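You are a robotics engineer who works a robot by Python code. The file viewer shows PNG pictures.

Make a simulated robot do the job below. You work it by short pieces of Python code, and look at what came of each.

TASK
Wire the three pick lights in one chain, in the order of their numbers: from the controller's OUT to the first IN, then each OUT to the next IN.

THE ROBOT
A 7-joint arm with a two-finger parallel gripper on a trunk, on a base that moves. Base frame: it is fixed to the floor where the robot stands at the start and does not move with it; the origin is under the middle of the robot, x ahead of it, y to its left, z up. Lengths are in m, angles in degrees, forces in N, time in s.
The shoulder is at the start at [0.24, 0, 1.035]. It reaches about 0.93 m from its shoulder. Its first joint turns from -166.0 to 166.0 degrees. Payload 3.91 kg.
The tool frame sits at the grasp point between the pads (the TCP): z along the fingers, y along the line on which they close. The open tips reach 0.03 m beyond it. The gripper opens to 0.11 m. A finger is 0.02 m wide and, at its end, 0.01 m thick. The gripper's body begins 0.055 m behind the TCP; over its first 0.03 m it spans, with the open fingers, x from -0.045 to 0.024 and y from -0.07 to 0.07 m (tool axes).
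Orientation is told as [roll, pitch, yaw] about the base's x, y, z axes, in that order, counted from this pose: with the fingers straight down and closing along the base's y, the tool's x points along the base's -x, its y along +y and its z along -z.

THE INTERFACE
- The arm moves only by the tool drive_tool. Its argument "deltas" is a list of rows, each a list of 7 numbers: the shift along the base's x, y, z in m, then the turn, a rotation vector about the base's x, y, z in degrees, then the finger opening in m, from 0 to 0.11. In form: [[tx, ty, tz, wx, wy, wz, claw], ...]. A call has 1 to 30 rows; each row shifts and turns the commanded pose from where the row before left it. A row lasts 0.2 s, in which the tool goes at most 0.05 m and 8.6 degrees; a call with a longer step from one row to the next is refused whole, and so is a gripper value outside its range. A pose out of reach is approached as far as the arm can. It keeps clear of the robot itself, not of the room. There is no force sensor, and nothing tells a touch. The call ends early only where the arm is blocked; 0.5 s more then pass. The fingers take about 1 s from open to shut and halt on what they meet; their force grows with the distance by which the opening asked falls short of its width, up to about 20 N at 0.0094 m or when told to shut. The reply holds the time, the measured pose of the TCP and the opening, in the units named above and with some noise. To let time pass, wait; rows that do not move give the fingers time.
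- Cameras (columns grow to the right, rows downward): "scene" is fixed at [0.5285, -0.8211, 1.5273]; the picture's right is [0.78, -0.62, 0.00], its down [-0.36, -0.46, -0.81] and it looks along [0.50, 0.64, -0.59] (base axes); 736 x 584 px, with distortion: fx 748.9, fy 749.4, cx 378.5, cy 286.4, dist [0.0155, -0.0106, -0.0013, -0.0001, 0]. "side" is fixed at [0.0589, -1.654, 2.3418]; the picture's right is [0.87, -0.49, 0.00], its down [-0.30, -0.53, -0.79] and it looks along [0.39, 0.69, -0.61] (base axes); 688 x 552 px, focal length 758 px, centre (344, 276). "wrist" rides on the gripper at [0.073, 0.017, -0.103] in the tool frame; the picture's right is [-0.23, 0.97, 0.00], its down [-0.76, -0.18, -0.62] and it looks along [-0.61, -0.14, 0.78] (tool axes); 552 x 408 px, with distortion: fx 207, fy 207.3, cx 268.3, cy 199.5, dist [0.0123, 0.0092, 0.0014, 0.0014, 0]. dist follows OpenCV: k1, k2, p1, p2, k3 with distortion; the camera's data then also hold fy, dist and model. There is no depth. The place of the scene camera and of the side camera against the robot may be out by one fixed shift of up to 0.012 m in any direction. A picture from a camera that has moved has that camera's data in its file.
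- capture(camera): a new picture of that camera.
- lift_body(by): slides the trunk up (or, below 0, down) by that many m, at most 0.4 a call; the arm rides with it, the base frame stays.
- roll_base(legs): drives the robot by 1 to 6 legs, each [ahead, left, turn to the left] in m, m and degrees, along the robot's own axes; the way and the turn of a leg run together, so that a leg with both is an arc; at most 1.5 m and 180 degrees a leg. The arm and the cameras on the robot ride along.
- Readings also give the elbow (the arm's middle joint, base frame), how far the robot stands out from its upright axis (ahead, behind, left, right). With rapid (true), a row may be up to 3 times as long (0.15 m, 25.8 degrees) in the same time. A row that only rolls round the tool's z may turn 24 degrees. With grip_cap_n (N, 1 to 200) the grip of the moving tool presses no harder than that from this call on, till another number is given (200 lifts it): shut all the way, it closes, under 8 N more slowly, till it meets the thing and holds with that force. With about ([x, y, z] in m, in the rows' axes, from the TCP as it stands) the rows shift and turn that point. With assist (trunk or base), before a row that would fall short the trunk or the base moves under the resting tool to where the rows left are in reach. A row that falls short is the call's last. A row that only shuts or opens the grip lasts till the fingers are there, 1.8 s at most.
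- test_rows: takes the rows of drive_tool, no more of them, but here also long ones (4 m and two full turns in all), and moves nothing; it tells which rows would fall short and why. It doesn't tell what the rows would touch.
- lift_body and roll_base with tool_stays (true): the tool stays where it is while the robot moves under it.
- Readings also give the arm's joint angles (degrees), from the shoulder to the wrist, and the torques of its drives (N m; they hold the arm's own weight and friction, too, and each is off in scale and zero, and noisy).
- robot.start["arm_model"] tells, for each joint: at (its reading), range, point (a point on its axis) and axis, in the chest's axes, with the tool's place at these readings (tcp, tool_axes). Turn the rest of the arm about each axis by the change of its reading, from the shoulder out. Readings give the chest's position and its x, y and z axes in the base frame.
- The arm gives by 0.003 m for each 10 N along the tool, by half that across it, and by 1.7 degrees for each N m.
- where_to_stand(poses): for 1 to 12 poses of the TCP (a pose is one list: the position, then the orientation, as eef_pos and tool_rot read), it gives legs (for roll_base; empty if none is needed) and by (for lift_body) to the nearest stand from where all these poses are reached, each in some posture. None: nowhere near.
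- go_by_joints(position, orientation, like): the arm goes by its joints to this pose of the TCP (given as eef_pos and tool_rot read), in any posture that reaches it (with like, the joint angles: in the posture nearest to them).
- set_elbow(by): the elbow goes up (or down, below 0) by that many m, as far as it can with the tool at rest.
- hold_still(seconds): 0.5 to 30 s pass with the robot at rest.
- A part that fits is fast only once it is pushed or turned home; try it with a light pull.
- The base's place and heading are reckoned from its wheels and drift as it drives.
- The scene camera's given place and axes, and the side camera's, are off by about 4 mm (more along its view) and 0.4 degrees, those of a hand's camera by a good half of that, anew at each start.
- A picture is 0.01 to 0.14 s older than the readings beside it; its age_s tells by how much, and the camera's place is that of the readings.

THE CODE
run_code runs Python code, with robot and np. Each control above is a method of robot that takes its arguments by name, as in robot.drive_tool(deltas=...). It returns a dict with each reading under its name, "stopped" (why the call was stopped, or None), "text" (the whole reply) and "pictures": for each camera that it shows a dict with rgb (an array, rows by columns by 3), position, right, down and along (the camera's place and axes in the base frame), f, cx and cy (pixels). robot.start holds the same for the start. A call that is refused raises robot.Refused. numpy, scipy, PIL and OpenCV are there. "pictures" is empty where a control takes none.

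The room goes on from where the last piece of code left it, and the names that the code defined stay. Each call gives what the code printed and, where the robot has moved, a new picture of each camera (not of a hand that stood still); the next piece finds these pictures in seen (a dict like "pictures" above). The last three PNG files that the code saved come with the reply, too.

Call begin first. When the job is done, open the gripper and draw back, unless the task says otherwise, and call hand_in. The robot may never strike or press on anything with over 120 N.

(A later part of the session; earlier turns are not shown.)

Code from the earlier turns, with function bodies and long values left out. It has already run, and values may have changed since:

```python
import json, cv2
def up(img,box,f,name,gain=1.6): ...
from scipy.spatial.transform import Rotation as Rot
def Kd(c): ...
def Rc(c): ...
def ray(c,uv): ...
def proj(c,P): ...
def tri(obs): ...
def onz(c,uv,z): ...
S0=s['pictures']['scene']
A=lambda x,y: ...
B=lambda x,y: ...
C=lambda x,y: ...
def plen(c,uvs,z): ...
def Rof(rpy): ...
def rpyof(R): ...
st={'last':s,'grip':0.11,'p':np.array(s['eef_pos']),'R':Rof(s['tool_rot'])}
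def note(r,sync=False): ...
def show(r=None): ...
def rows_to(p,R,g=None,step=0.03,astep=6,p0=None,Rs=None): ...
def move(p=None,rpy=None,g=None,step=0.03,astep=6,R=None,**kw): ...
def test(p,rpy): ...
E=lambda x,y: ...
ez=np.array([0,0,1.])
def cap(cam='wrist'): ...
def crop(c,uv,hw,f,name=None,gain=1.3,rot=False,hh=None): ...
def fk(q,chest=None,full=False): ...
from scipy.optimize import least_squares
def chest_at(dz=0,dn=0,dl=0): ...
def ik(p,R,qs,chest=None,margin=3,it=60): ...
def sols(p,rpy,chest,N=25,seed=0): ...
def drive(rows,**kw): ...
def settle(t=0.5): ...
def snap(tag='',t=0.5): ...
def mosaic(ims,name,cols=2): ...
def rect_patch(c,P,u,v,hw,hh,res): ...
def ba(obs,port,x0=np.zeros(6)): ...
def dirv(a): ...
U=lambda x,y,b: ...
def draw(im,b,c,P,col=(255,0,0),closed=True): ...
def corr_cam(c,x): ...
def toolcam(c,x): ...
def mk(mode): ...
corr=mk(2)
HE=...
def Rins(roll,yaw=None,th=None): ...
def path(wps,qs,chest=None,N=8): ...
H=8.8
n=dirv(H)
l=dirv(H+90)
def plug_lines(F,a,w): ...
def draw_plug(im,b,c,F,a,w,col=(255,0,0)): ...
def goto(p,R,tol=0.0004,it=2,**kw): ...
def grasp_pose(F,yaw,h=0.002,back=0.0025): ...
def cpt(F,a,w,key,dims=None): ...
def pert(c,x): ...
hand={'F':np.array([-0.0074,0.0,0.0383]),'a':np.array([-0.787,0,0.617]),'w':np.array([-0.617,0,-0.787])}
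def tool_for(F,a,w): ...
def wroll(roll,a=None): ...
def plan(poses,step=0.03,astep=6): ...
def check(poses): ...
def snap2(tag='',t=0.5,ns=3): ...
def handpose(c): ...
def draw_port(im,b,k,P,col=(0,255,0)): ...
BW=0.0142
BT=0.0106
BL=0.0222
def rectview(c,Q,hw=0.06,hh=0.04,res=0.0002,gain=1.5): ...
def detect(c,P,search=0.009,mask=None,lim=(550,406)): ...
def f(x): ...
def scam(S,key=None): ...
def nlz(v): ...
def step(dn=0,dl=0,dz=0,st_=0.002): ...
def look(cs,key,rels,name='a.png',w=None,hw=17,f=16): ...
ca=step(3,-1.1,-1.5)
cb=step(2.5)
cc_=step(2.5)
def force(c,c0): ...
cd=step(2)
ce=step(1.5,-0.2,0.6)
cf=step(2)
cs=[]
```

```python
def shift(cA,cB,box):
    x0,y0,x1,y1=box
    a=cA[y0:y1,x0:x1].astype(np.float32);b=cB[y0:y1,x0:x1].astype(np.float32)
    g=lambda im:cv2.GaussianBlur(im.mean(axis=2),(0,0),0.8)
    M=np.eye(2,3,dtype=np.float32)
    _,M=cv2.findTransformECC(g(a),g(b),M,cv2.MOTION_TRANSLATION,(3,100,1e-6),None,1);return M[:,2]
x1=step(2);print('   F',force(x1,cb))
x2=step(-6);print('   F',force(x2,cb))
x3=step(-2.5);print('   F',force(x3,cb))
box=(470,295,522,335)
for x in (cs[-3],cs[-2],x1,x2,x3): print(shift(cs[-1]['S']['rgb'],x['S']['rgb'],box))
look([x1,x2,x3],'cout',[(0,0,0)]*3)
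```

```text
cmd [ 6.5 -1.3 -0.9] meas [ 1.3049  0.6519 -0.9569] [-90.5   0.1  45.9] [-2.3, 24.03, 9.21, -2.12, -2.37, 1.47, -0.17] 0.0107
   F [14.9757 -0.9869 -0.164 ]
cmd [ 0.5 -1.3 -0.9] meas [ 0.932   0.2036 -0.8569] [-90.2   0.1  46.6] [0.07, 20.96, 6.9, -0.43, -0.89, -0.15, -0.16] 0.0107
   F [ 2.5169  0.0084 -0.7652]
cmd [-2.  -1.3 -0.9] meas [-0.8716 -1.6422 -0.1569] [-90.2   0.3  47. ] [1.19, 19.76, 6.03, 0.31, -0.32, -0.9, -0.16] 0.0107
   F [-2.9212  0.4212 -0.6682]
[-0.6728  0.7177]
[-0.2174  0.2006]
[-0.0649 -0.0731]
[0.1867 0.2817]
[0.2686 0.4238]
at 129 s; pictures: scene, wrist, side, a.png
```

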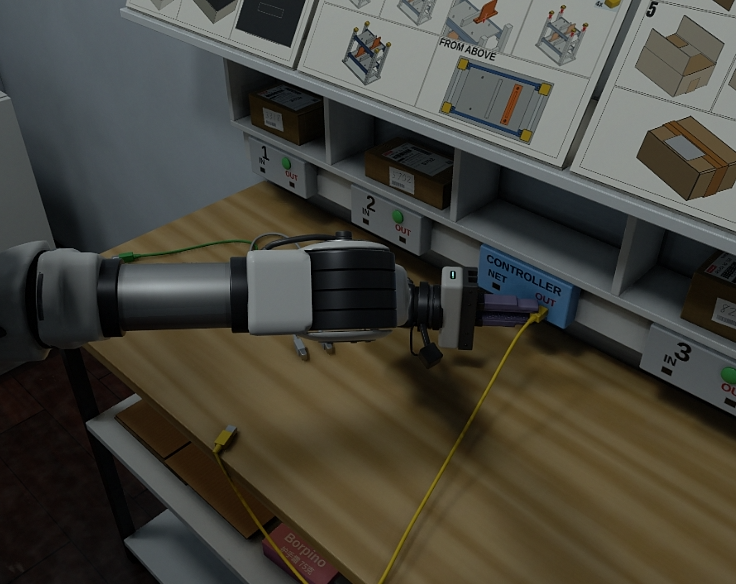

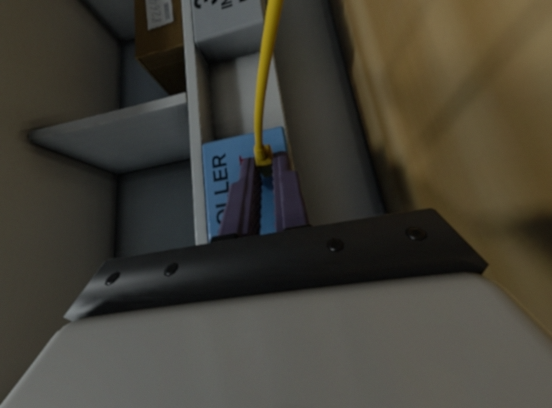

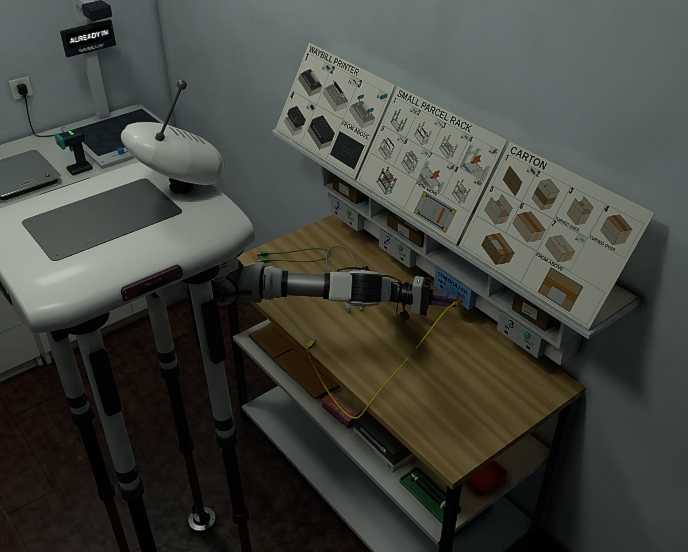

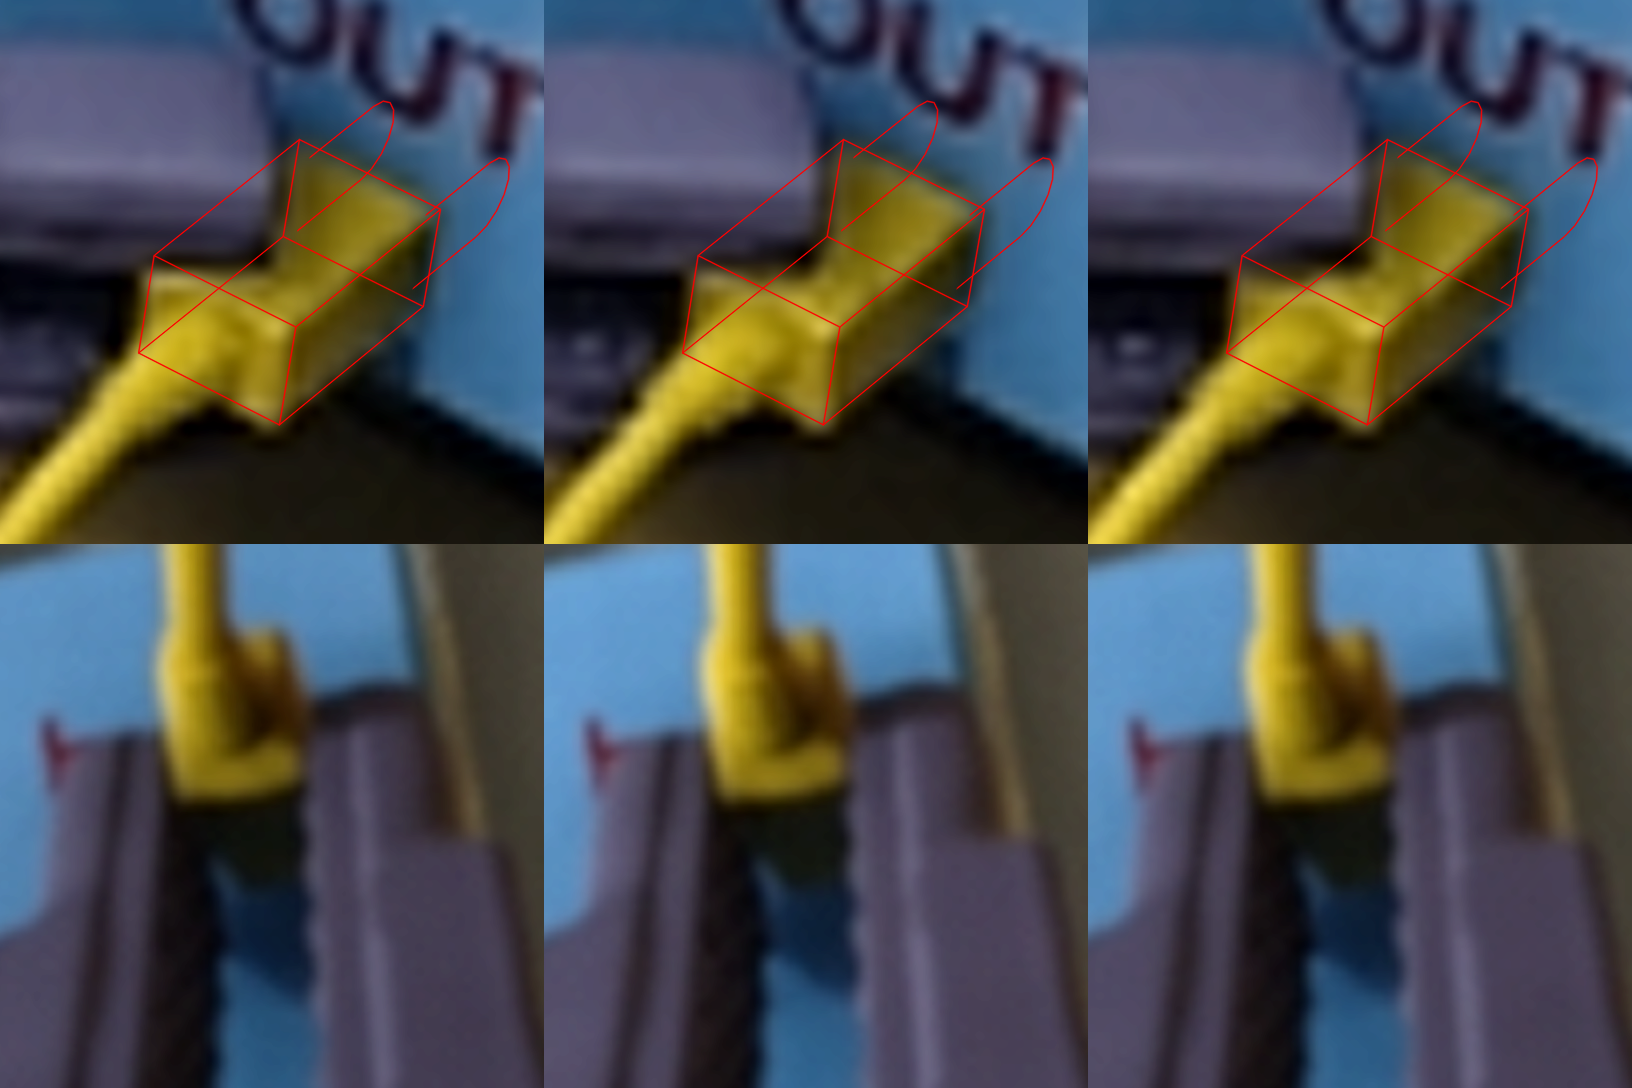

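```python
x=step(2.0)
drive([[0,0,0,0,0,0,0.028]]);settle(0.5);show()
zt=st['R'][:,2].copy()
move(st['p']-0.05*zt,step=0.01);c=snap2('rel');show()
move(st['p']-0.06*n+0.03*l+0.07*ez,step=0.02)
p=st['p'].copy()
ps=[(p+0.02*ez,Rins(-60)),(p+0.02*ez,Rins(-30)),(p+0.02*ez-0.02*n,Rins(0))]
print(check(ps));drive(plan(ps));c2_=snap2('rel');show()
look([c,c2_],'cout',[(0,0,0),None])
```

```text
cmd [ 0.  -1.3 -0.9] meas [-0.7422 -1.4598 -0.1569] [-90.3   0.2  46.6] [-0.17, 21.29, 7.47, -0.21, -1.1, -0.2, -0.18] 0.0107
t 131.3 pos [1.1704, -0.2988, 0.8945] rot [-90.3, 0.2, 46.6] w 0.0277 q [43.5, 90.3, -129.2, 91.0, 5.2, -97.4, 39.4] stop None
t 133.3 pos [1.1335, -0.265, 0.8943] rot [-90.3, 0.2, 46.6] w 0.0277 q [42.7, 88.5, -128.9, 96.9, 4.4, -105.0, 39.7] stop None
every row is in reach
t 138.8 pos [1.0494, -0.2464, 0.983] rot [-0.3, -38.0, 9.0] w 0.0277 q [81.0, 76.9, -85.5, 122.6, 56.5, -71.5, 41.4] stop None
at 139 s; pictures: scene, wrist, side, a.png
```

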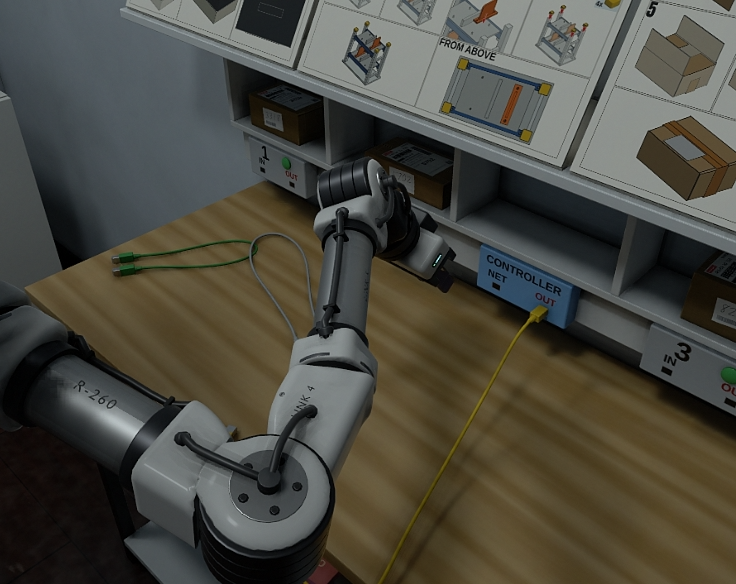

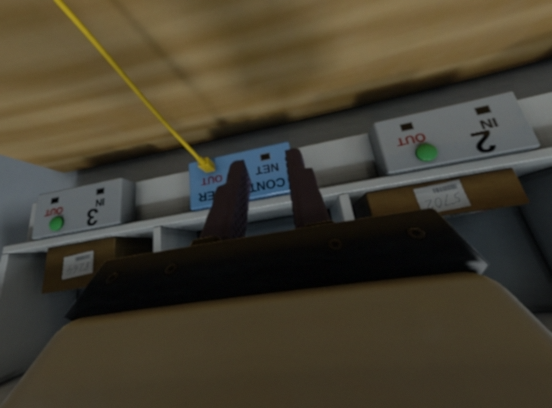

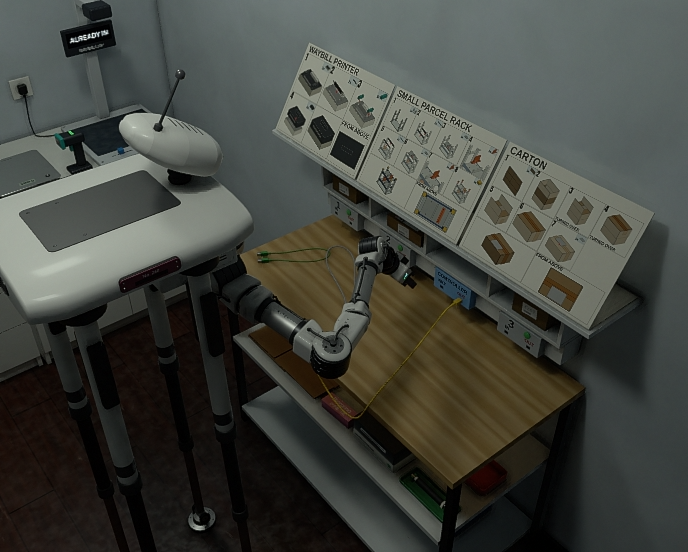

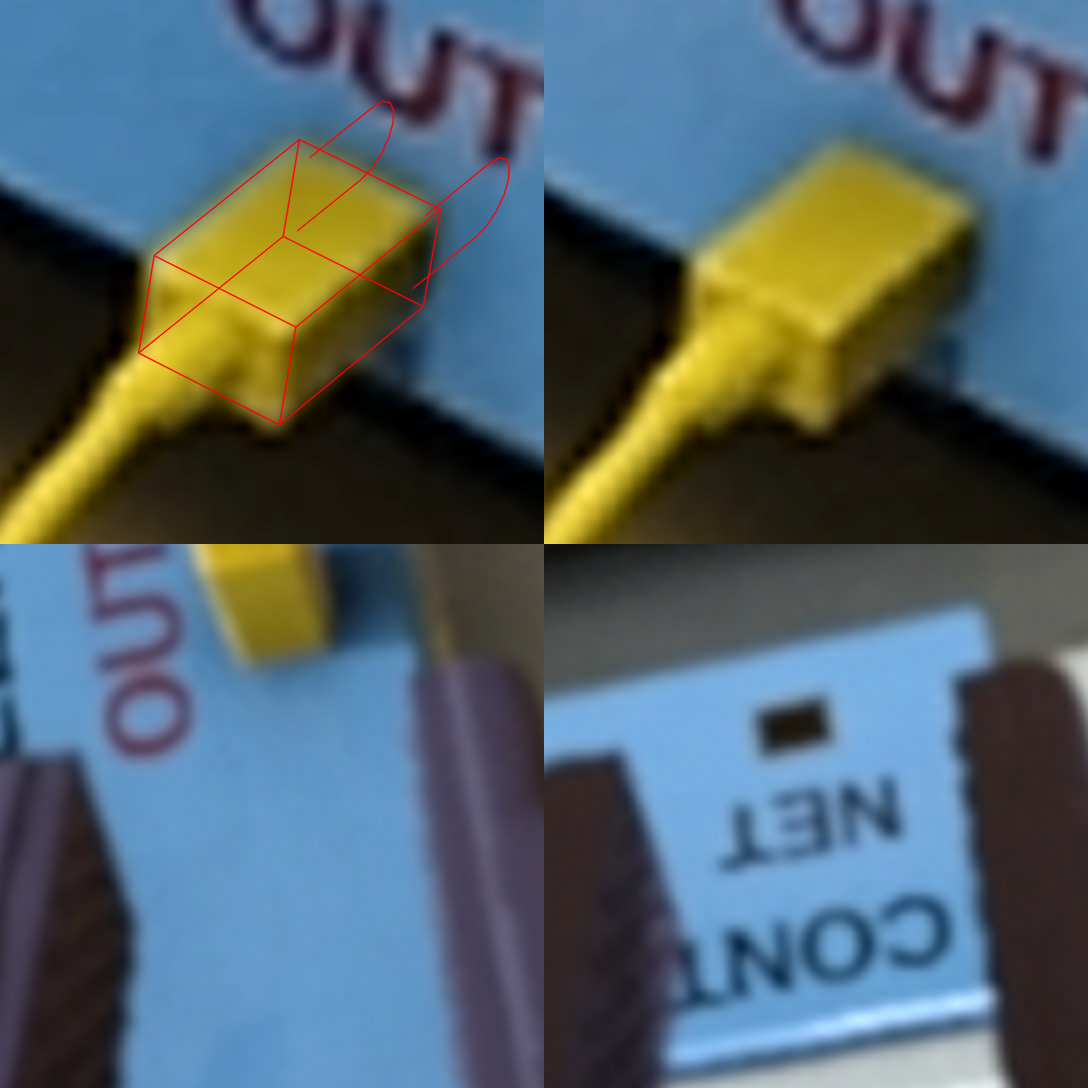

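```python
ks=scam(S0);Y=onz(ks,(226,437),0.788);print(Y,nlz(Y),onz(ks,(232,428),0.788),onz(ks,(215,451),0.788))
r=robot.roll_base(legs=[[-0.2,0,0]]);note(r,True);show();print(r['robot x, y, heading'])
ps=[(np.r_[Y[:2],0.89]+0.0*n,Rof([0,-10,H]))]
print(check(ps));drive(plan(ps));c=snap2('y2');show()
k=corr(c,HE);im,b=crop(c,proj(k,Y),45,9,gain=1.5);im2,bs=crop(c['S'],(226,440),27,15,gain=1.8);mosaic([im,im2],'a.png');print(b,bs)
```

```text
[ 0.7826 -0.164   0.788 ] [ 0.7483 -0.2818  0.788 ] [ 0.7966 -0.1549  0.788 ] [ 0.7598 -0.1765  0.788 ]
t 140.2 pos [0.8484, -0.2787, 0.9865] rot [-0.3, -38.3, 8.9] w 0.0277 q [81.1, 76.9, -85.5, 122.6, 56.4, -71.5, 41.4] stop None
[0.0927, -0.2466, 8.2]
every row is in reach
t 143.0 pos [0.7824, -0.1639, 0.8873] rot [-0.2, -10.0, 8.8] w 0.0277 q [62.4, 76.0, -92.1, 118.2, 68.4, -89.2, 54.6] stop None
(217, 67, 9) (199, 413, 15)
at 143 s; pictures: scene, wrist, side, a.png
```

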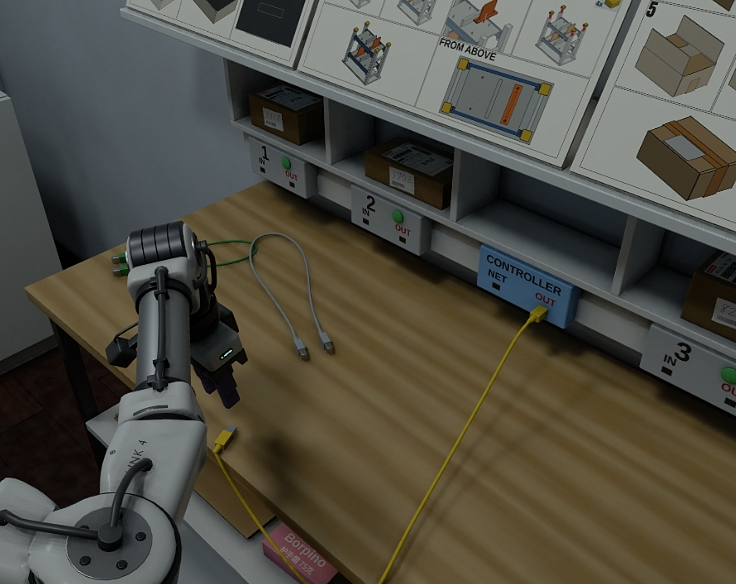

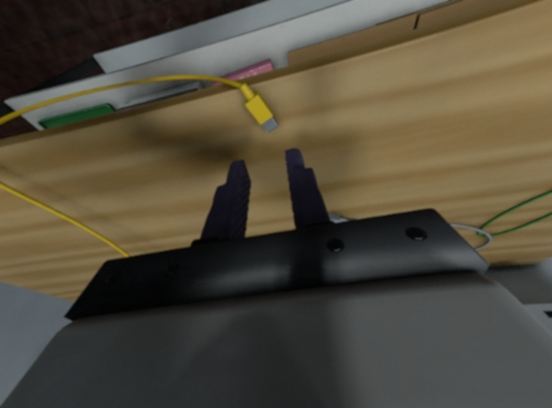

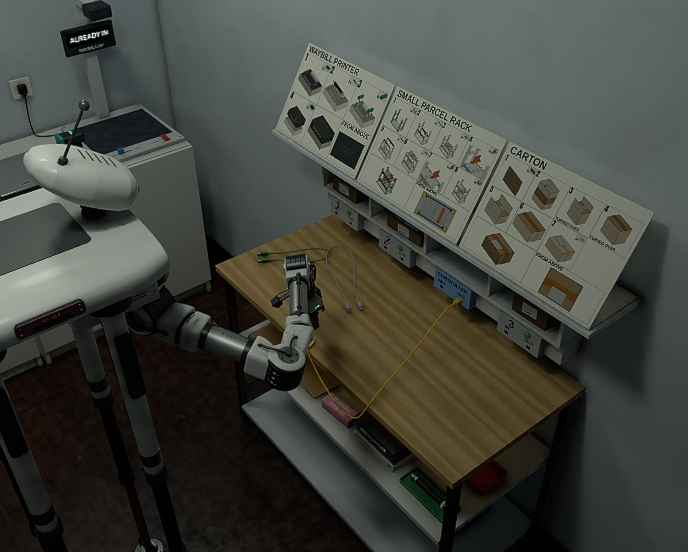

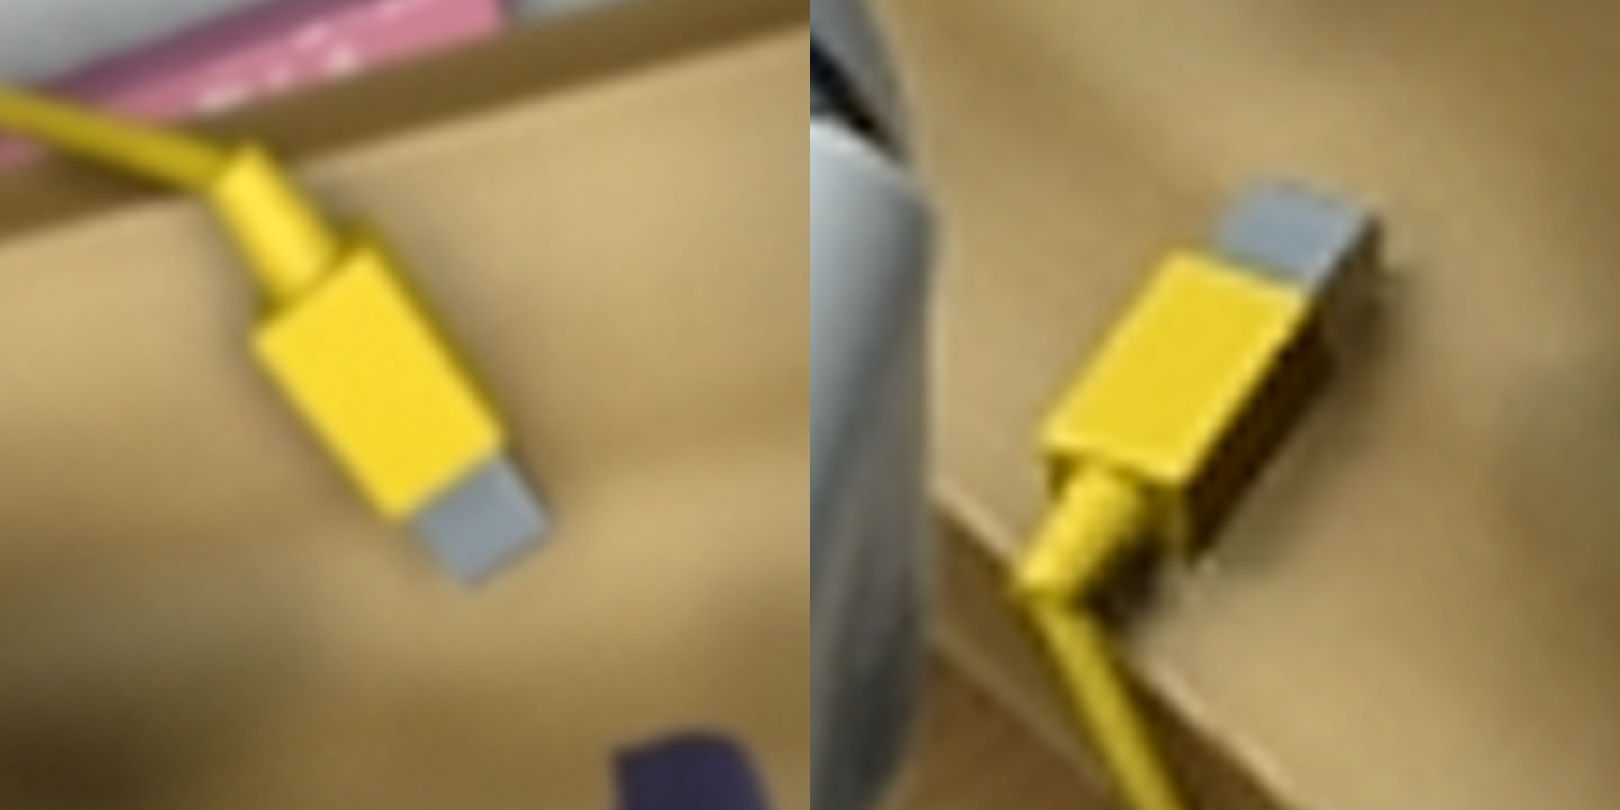

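```python
ZT=0.782
def fit_plug(O,F0,yaw0,flat,zprior=0.001,sp=0.0007):
    VV=[];idx=[]
    for c,nm,u in O:
        if not any(c is v for v in VV): VV.append(c)
        idx.append([i for i,v in enumerate(VV) if v is c][0])
    dims=(BL,BT,BW) if flat else (BL,BW,BT)
    def f(x):
        a=dirv(x[3]*1e3);res=[];ks=[pert(c,x[4+6*i:10+6*i]) for i,c in enumerate(VV)]
        for i,(c,nm,u) in zip(idx,O): res+=list((proj(ks[i],cpt(x[:3],a,ez,nm,dims))-np.array(u))/0.4)
        for i in range(len(VV)): res+=list(x[4+6*i:7+6*i]/sp)+list(x[7+6*i:10+6*i]/np.radians(0.15))
        res+=[(x[2]-ZT-dims[1]/2)/zprior];return res
    o=least_squares(f,np.r_[F0,yaw0*1e-3,np.zeros(6*len(VV))],x_scale=1e-3);x=o.x
    print('F',x[:3],'yaw',x[3]*1e3,'rms',np.sqrt(np.mean(np.square(o.fun))),'last view shift',x[-6:-3]*1e3)
    cl=VV[-1];RB=Rot.from_rotvec(x[-3:]).as_matrix()@Rof(cl['rpy']);pB=cl['eef']+x[-6:-3]
    return x[:3],x[3]*1e3,(RB.T@(x[:3]-pB),RB.T@dirv(x[3]*1e3),RB.T@ez)
def corners(c,b,**kw): return [(c,k_,U(*v,b)) for k_,v in kw.items()]
O=corners(c,b,rR=(252,342),rL=(372,250),fR=(392,525),fL=(507,443))
F,yaw,_=fit_plug(O,Y,30,True)
pg,Rg=grasp_pose(F,yaw,h=0.0012)
ps=[(pg+0.05*ez,Rg),(pg+0.022*ez,Rg)];print(check(ps+[(pg,Rg)]))
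st['grip']=0.034
drive(plan(ps));c=snap2('y2');show();print(pg)
k=corr(c,HE);im,b=crop(c,proj(k,F),36,12,gain=1.3);im0=im.copy();draw_plug(im,b,k,F,dirv(yaw),dirv(yaw+90));mosaic([im0,im],'a.png');print(b)
```

```text
F [ 0.7872 -0.1604  0.7882] yaw 30.54217635834588 rms 0.6836487000455185 last view shift [ 0.    -0.    -0.451]
every row is in reach
t 145.4 pos [0.7634, -0.1735, 0.8325] rot [0.1, -37.7, 30.3] w 0.0335 q [84.3, 68.1, -109.4, 130.1, 41.7, -57.4, 33.0] stop None
[ 0.7624 -0.1751  0.813 ]
(227, 109, 12)
at 145 s; pictures: scene, wrist, side, a.png
```

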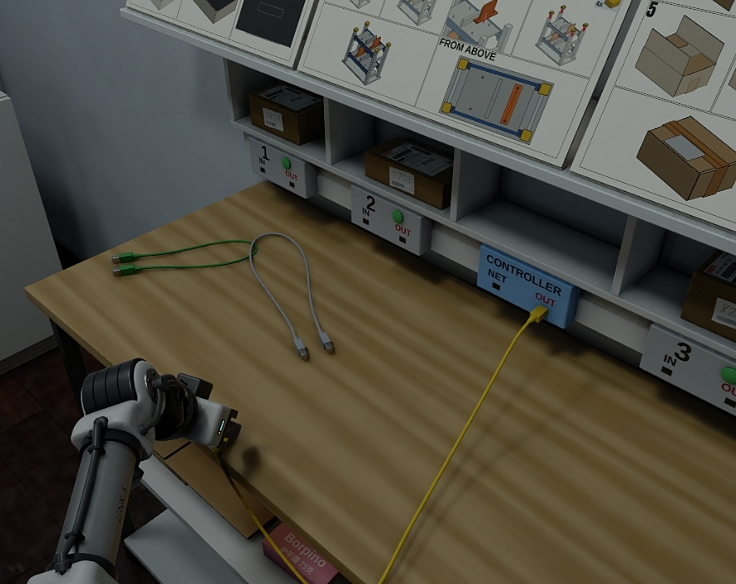

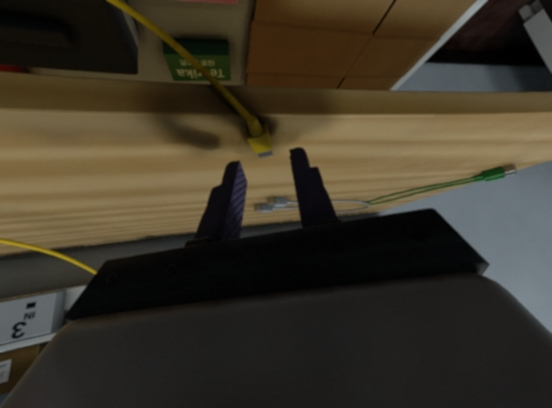

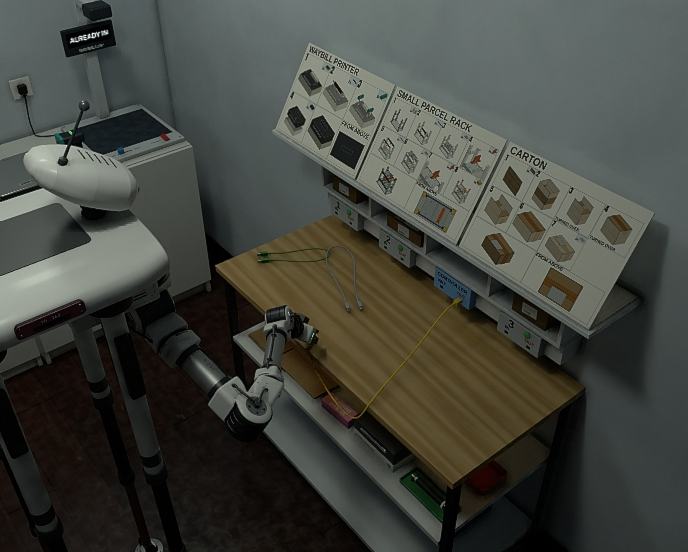

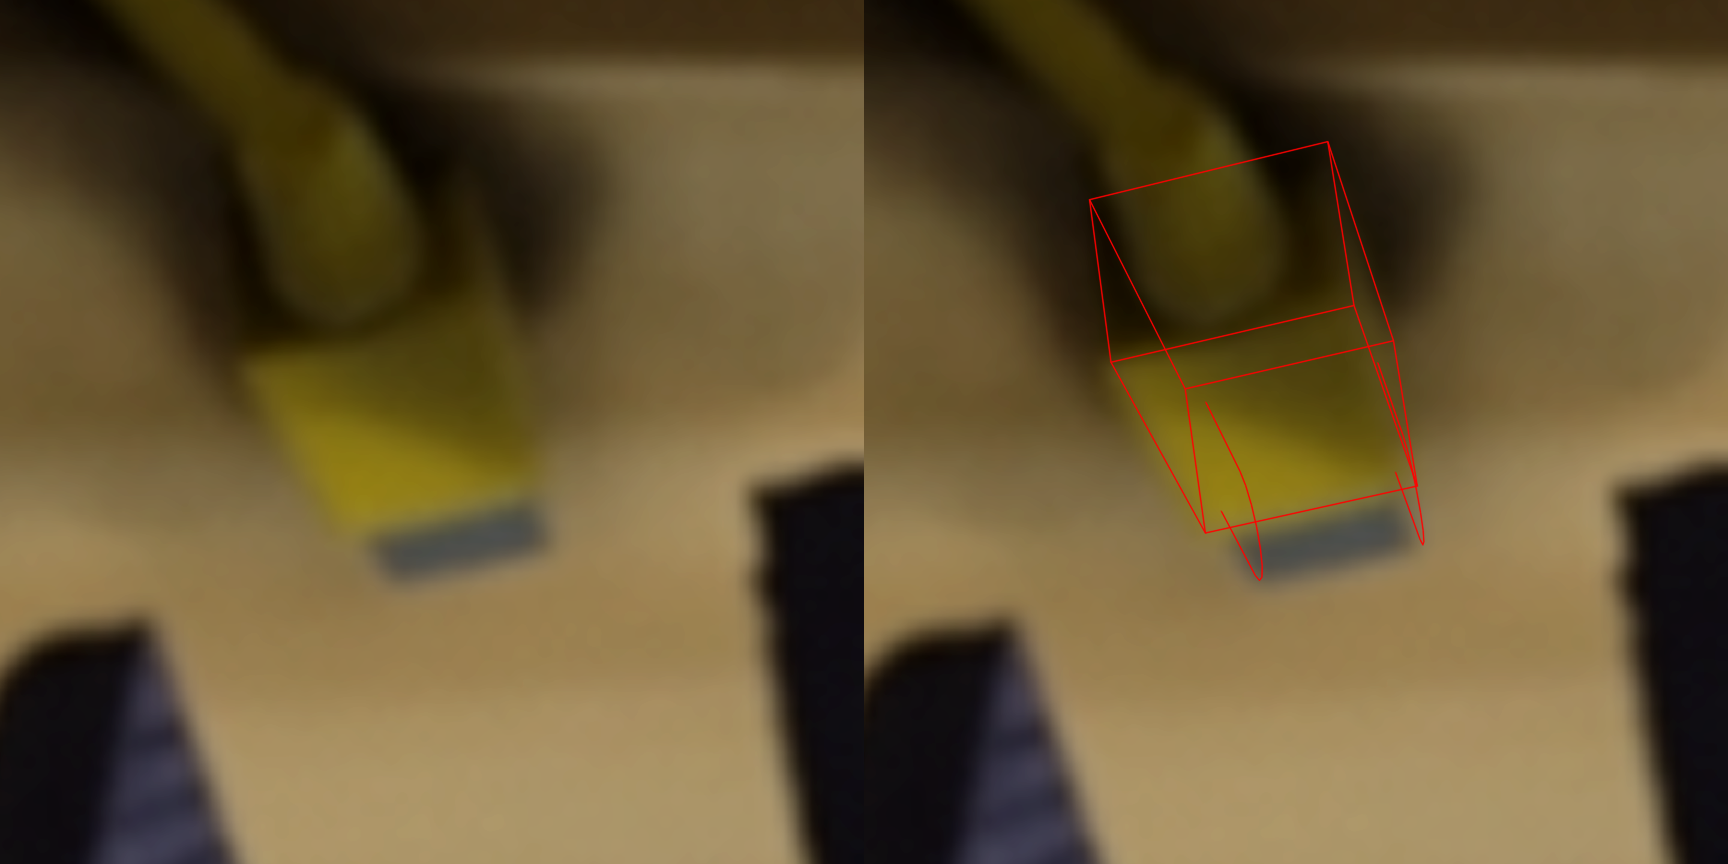

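```python
def axes(yaw,pitch=0,roll=0):
    R=Rot.from_euler('ZYX',[yaw,-pitch,roll],degrees=True).as_matrix();return R[:,0],R[:,2]
def fit_plug(O,F0,yaw0,flat,zprior=0.001,sp=0.0007,spitch=0.3,sroll=0.3):
    VV=[];idx=[]
    for c,nm,u in O:
        if not any(c is v for v in VV): VV.append(c)
        idx.append([i for i,v in enumerate(VV) if v is c][0])
    dims=(BL,BT,BW) if flat else (BL,BW,BT)
    def f(x):
        a,upv=axes(*(x[3:6]*1e3));res=[];ks=[pert(c,x[6+6*i:12+6*i]) for i,c in enumerate(VV)]
        for i,(c,nm,u) in zip(idx,O): res+=list((proj(ks[i],cpt(x[:3],a,upv,nm,dims))-np.array(u))/0.4)
        for i in range(len(VV)): res+=list(x[6+6*i:9+6*i]/sp)+list(x[9+6*i:12+6*i]/np.radians(0.15))
        res+=[(x[2]-BL*a[2]-ZT-dims[1]/2)/zprior,x[4]*1e3/spitch,x[5]*1e3/sroll];return res
    o=least_squares(f,np.r_[F0,yaw0*1e-3,0,0,np.zeros(6*len(VV))],x_scale=1e-3);x=o.x
    print('F',x[:3],'ypr',x[3:6]*1e3,'rms',np.sqrt(np.mean(np.square(o.fun))),'last view shift',x[-6:-3]*1e3)
    cl=VV[-1];RB=Rot.from_rotvec(x[-3:]).as_matrix()@Rof(cl['rpy']);pB=cl['eef']+x[-6:-3];a,upv=axes(*(x[3:6]*1e3))
    return x[:3],x[3]*1e3,(RB.T@(x[:3]-pB),RB.T@a,RB.T@upv)
O2=O+corners(c,b,rR=(240,352),rL=(483,297),fR=(343,545),fL=(548,493))
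F,yaw,ht=fit_plug(O2,F,30,True,spitch=6,sroll=3);print(ht)
print(st['p']-c['eef'])
```

```text
F [ 0.7877 -0.1603  0.7889] ypr [30.9933  3.6405 -0.5051] rms 0.3524444846587733 last view shift [-0.0751  0.0509  0.0906]
(array([ 0.0048, -0.001 ,  0.0515]), array([-0.8284,  0.011 ,  0.5601]), array([-0.56  ,  0.0095, -0.8284]))
[-0.001  -0.0016  0.0025]
at 145 s; pictures: none, as the robot has not moved
```

```python
st['p']=st['p']-np.array([0.0004,-0.0008,0.0026])*np.array([-1,1,1])
pg,Rg=grasp_pose(F,yaw,h=0.0013)
move(pg,R=Rg,step=0.007);cB=snap2('y2');show();print(pg,cB['tau'],c['tau'])
k=corr(cB,HE);im,bB=crop(cB,(266,165),30,14,gain=1.6);im0=im.copy();a_,u_=axes(yaw,3.6);draw_plug(im,bB,k,F,a_,np.cross(u_,a_));mosaic([im0,im],'a.png');print(bB)
```

```text
t 146.8 pos [0.7635, -0.1752, 0.8143] rot [0.1, -37.7, 30.8] w 0.0335 q [84.9, 66.9, -111.6, 128.3, 40.2, -55.2, 31.7] stop None
[ 0.763  -0.1752  0.8131] [0.95, 11.7, 7.53, 4.43, -0.1, 0.38, -0.1] [0.7, 12.44, 7.52, 4.32, -0.1, 0.31, -0.12]
(236, 135, 14)
at 147 s; pictures: scene, wrist, side, a.png
```

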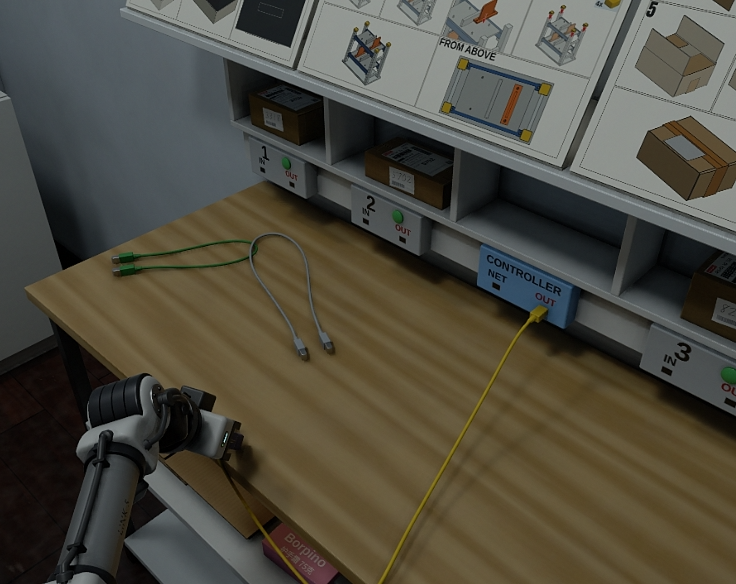

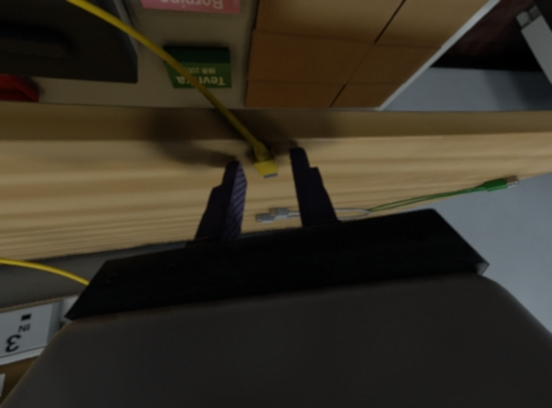

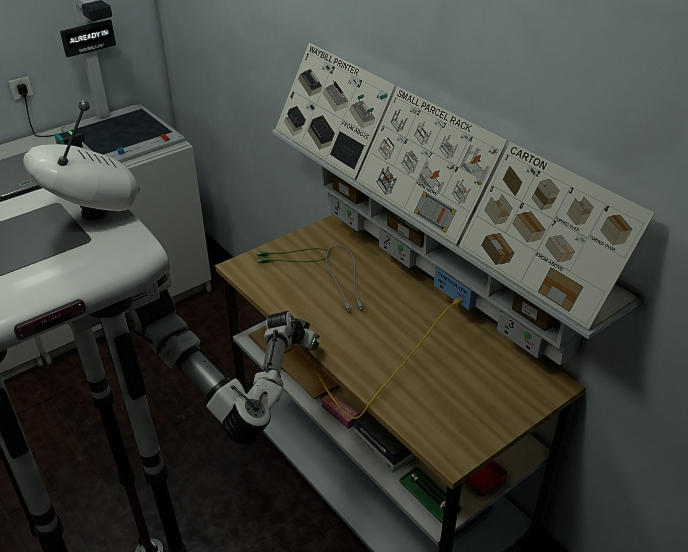

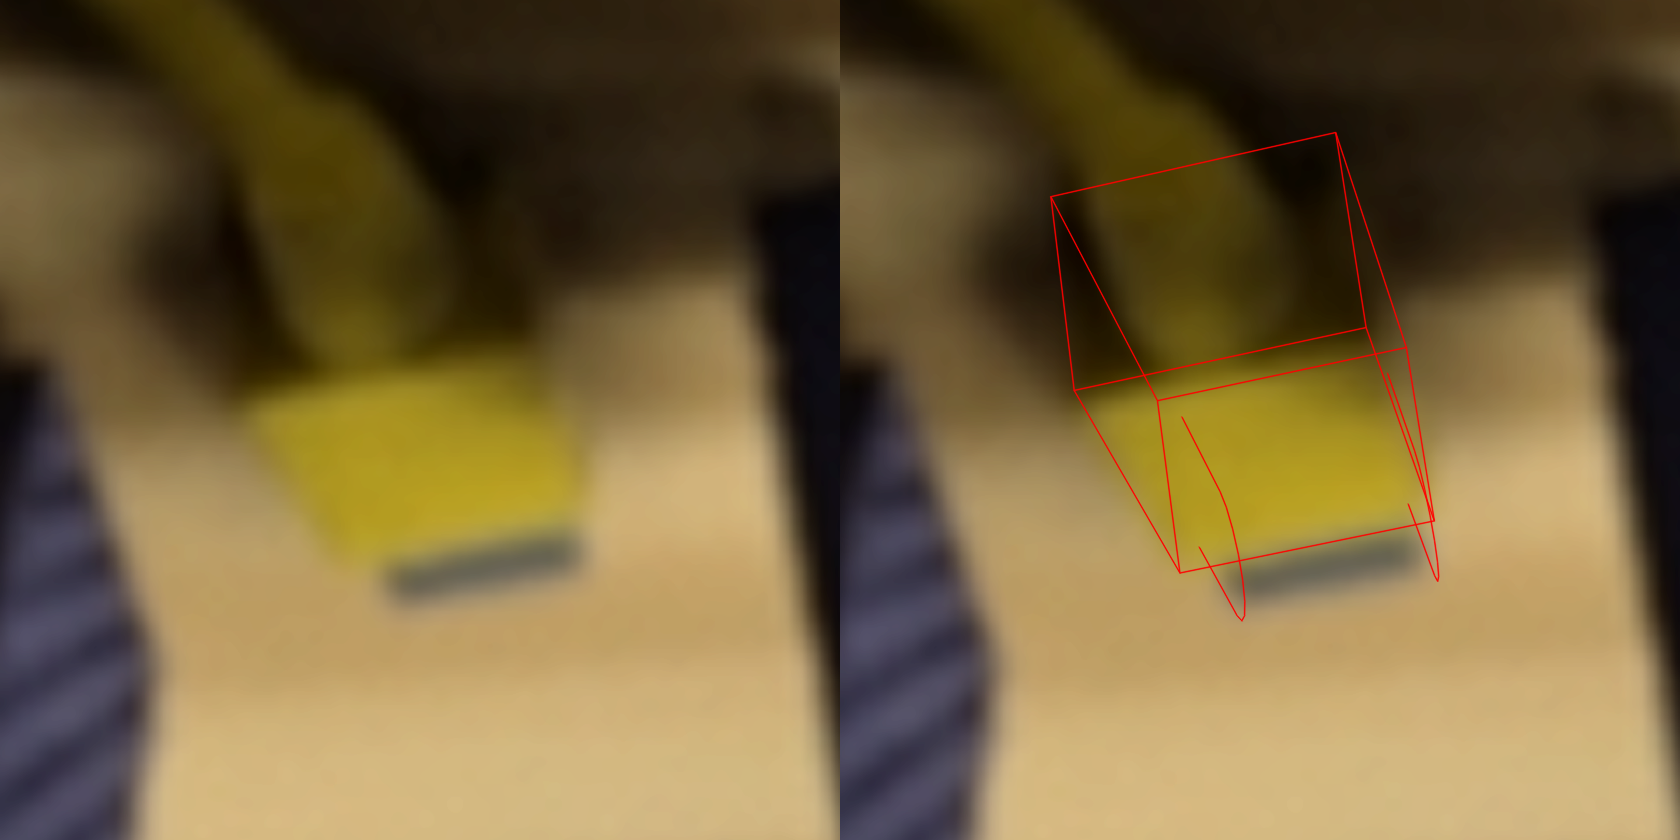

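```python
O3=O2+corners(cB,bB,rR=(240,405),rL=(530,343),fR=(340,575),fL=(590,520))
F,yaw,ht=fit_plug(O3,F,30,True,spitch=6,sroll=3);print(ht)
move(g=0.019);r=drive([[0,0,0,0,0,0,0.0]]);cC=snap2('y2');show();print(cC['tau'])
move(st['p']+0.04*ez+0.01*n,step=0.01);cD=snap2('y2');show()
hand={'F':ht[0]*np.array([1,0,1])+np.array([0,0.0004,0]),'a':ht[1]*np.array([1,0,1]),'w':np.array([0,1.,0])};hand['a']/=np.linalg.norm(hand['a'])
ims=[]
for x in (cC,cD):
    im,b=crop(x,(266,165),24,18,gain=1.8);ims.append(im.copy());draw_plug(im,b,corr(x,HE),*handpose(x));ims.append(im)
mosaic(ims,'a.png',2);print(b)
```

```text
F [ 0.7878 -0.1603  0.7888] ypr [30.7192  2.6144 -0.5736] rms 0.4208922868856603 last view shift [-0.3045 -0.1211 -0.2002]
(array([-0.0073,  0.0002,  0.0376]), array([-0.818 , -0.0026,  0.5752]), array([-0.5752,  0.0115, -0.818 ]))
t 148.7 pos [0.7634, -0.1752, 0.8144] rot [0.1, -37.7, 30.8] w 0.0139 q [84.9, 66.9, -111.6, 128.3, 40.2, -55.2, 31.7] stop None
[1.02, 11.66, 7.37, 4.33, -0.09, 0.33, -0.12]
t 150.6 pos [0.7751, -0.1737, 0.8539] rot [0.1, -37.7, 30.8] w 0.0139 q [82.6, 69.6, -105.6, 129.8, 45.6, -58.6, 32.1] stop None
(242, 141, 18)
at 151 s; pictures: scene, wrist, side, a.png
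```

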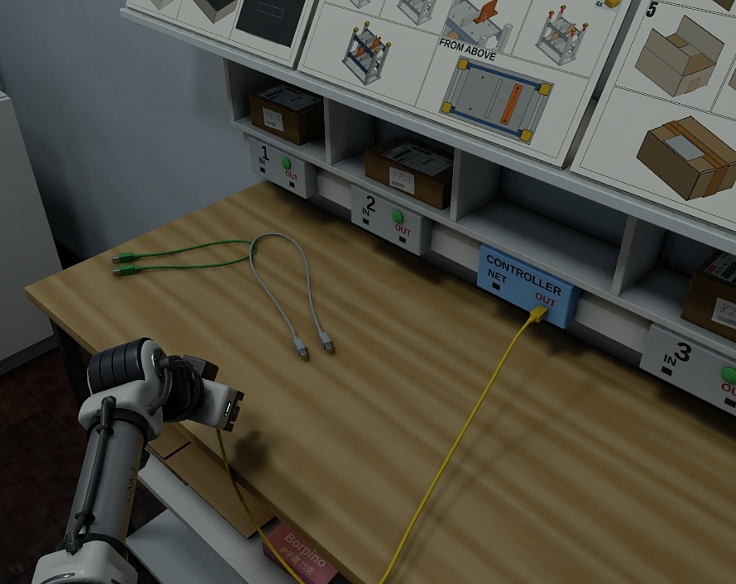

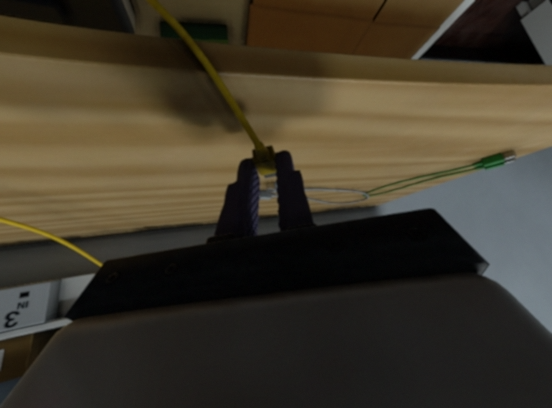

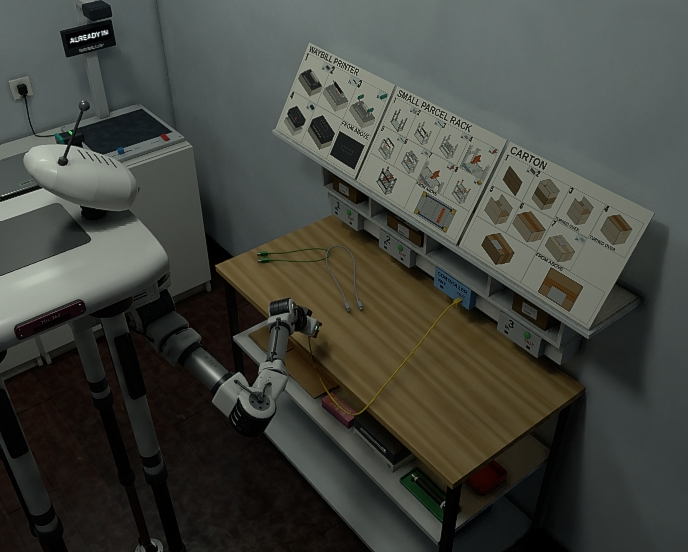

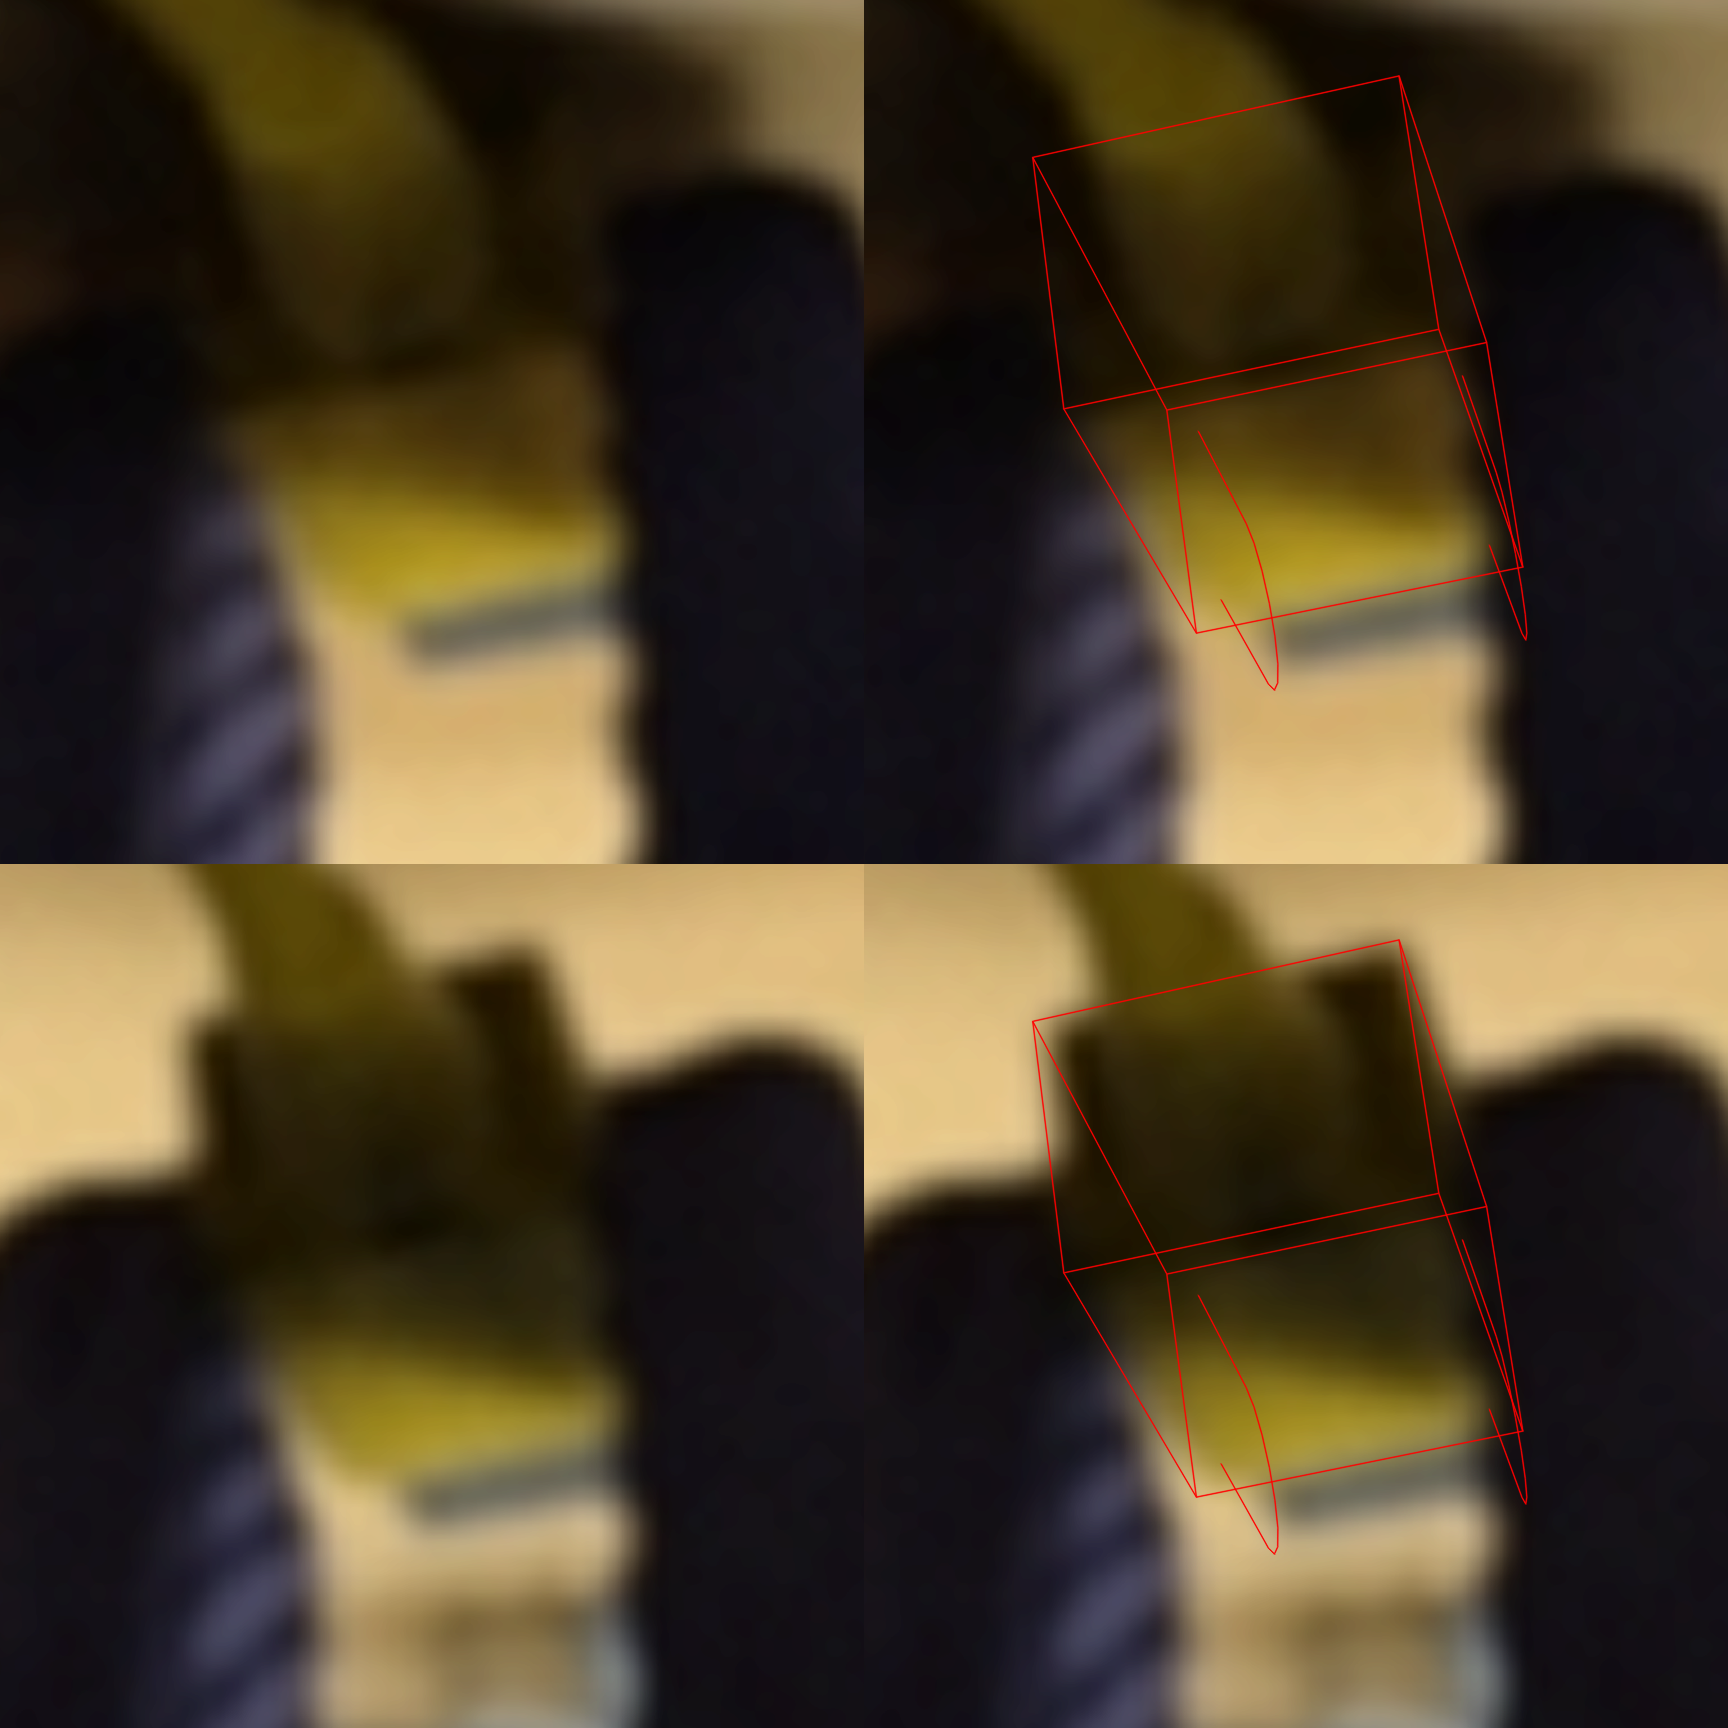

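```python
hand['a']=np.array([-0.7986,0,0.602]);hand['F']=np.array([-0.007,0.0005,0.038]);BW=0.0139
p1,R1=tool_for(np.array([0.86,-0.10,0.93]),dirv(25),dirv(115));p2,R2=tool_for(np.array([0.92,0.08,0.95]),dirv(20),dirv(110))
print(check([(p1,R1),(p2,R2)]))
drive(plan([(p1,R1)],step=0.015));c=snap2('carry',ns=1);D1=cap('side')
drive(plan([(p2,R2)],step=0.015));c2_=snap2('carry',ns=1);show()
mosaic([crop(D1,(360,320),130,3,gain=1.7)[0],crop(cap('side'),(360,320),130,3,gain=1.7)[0]],'a.png')
```

```text
every row is in reach
t 156.8 pos [0.8931, 0.0699, 0.9755] rot [0.0, -36.8, 20.2] w 0.0139 q [30.2, 79.0, -83.3, 100.9, 49.4, -78.4, 58.1] stop None
at 157 s; pictures: scene, wrist, side, a.png
```

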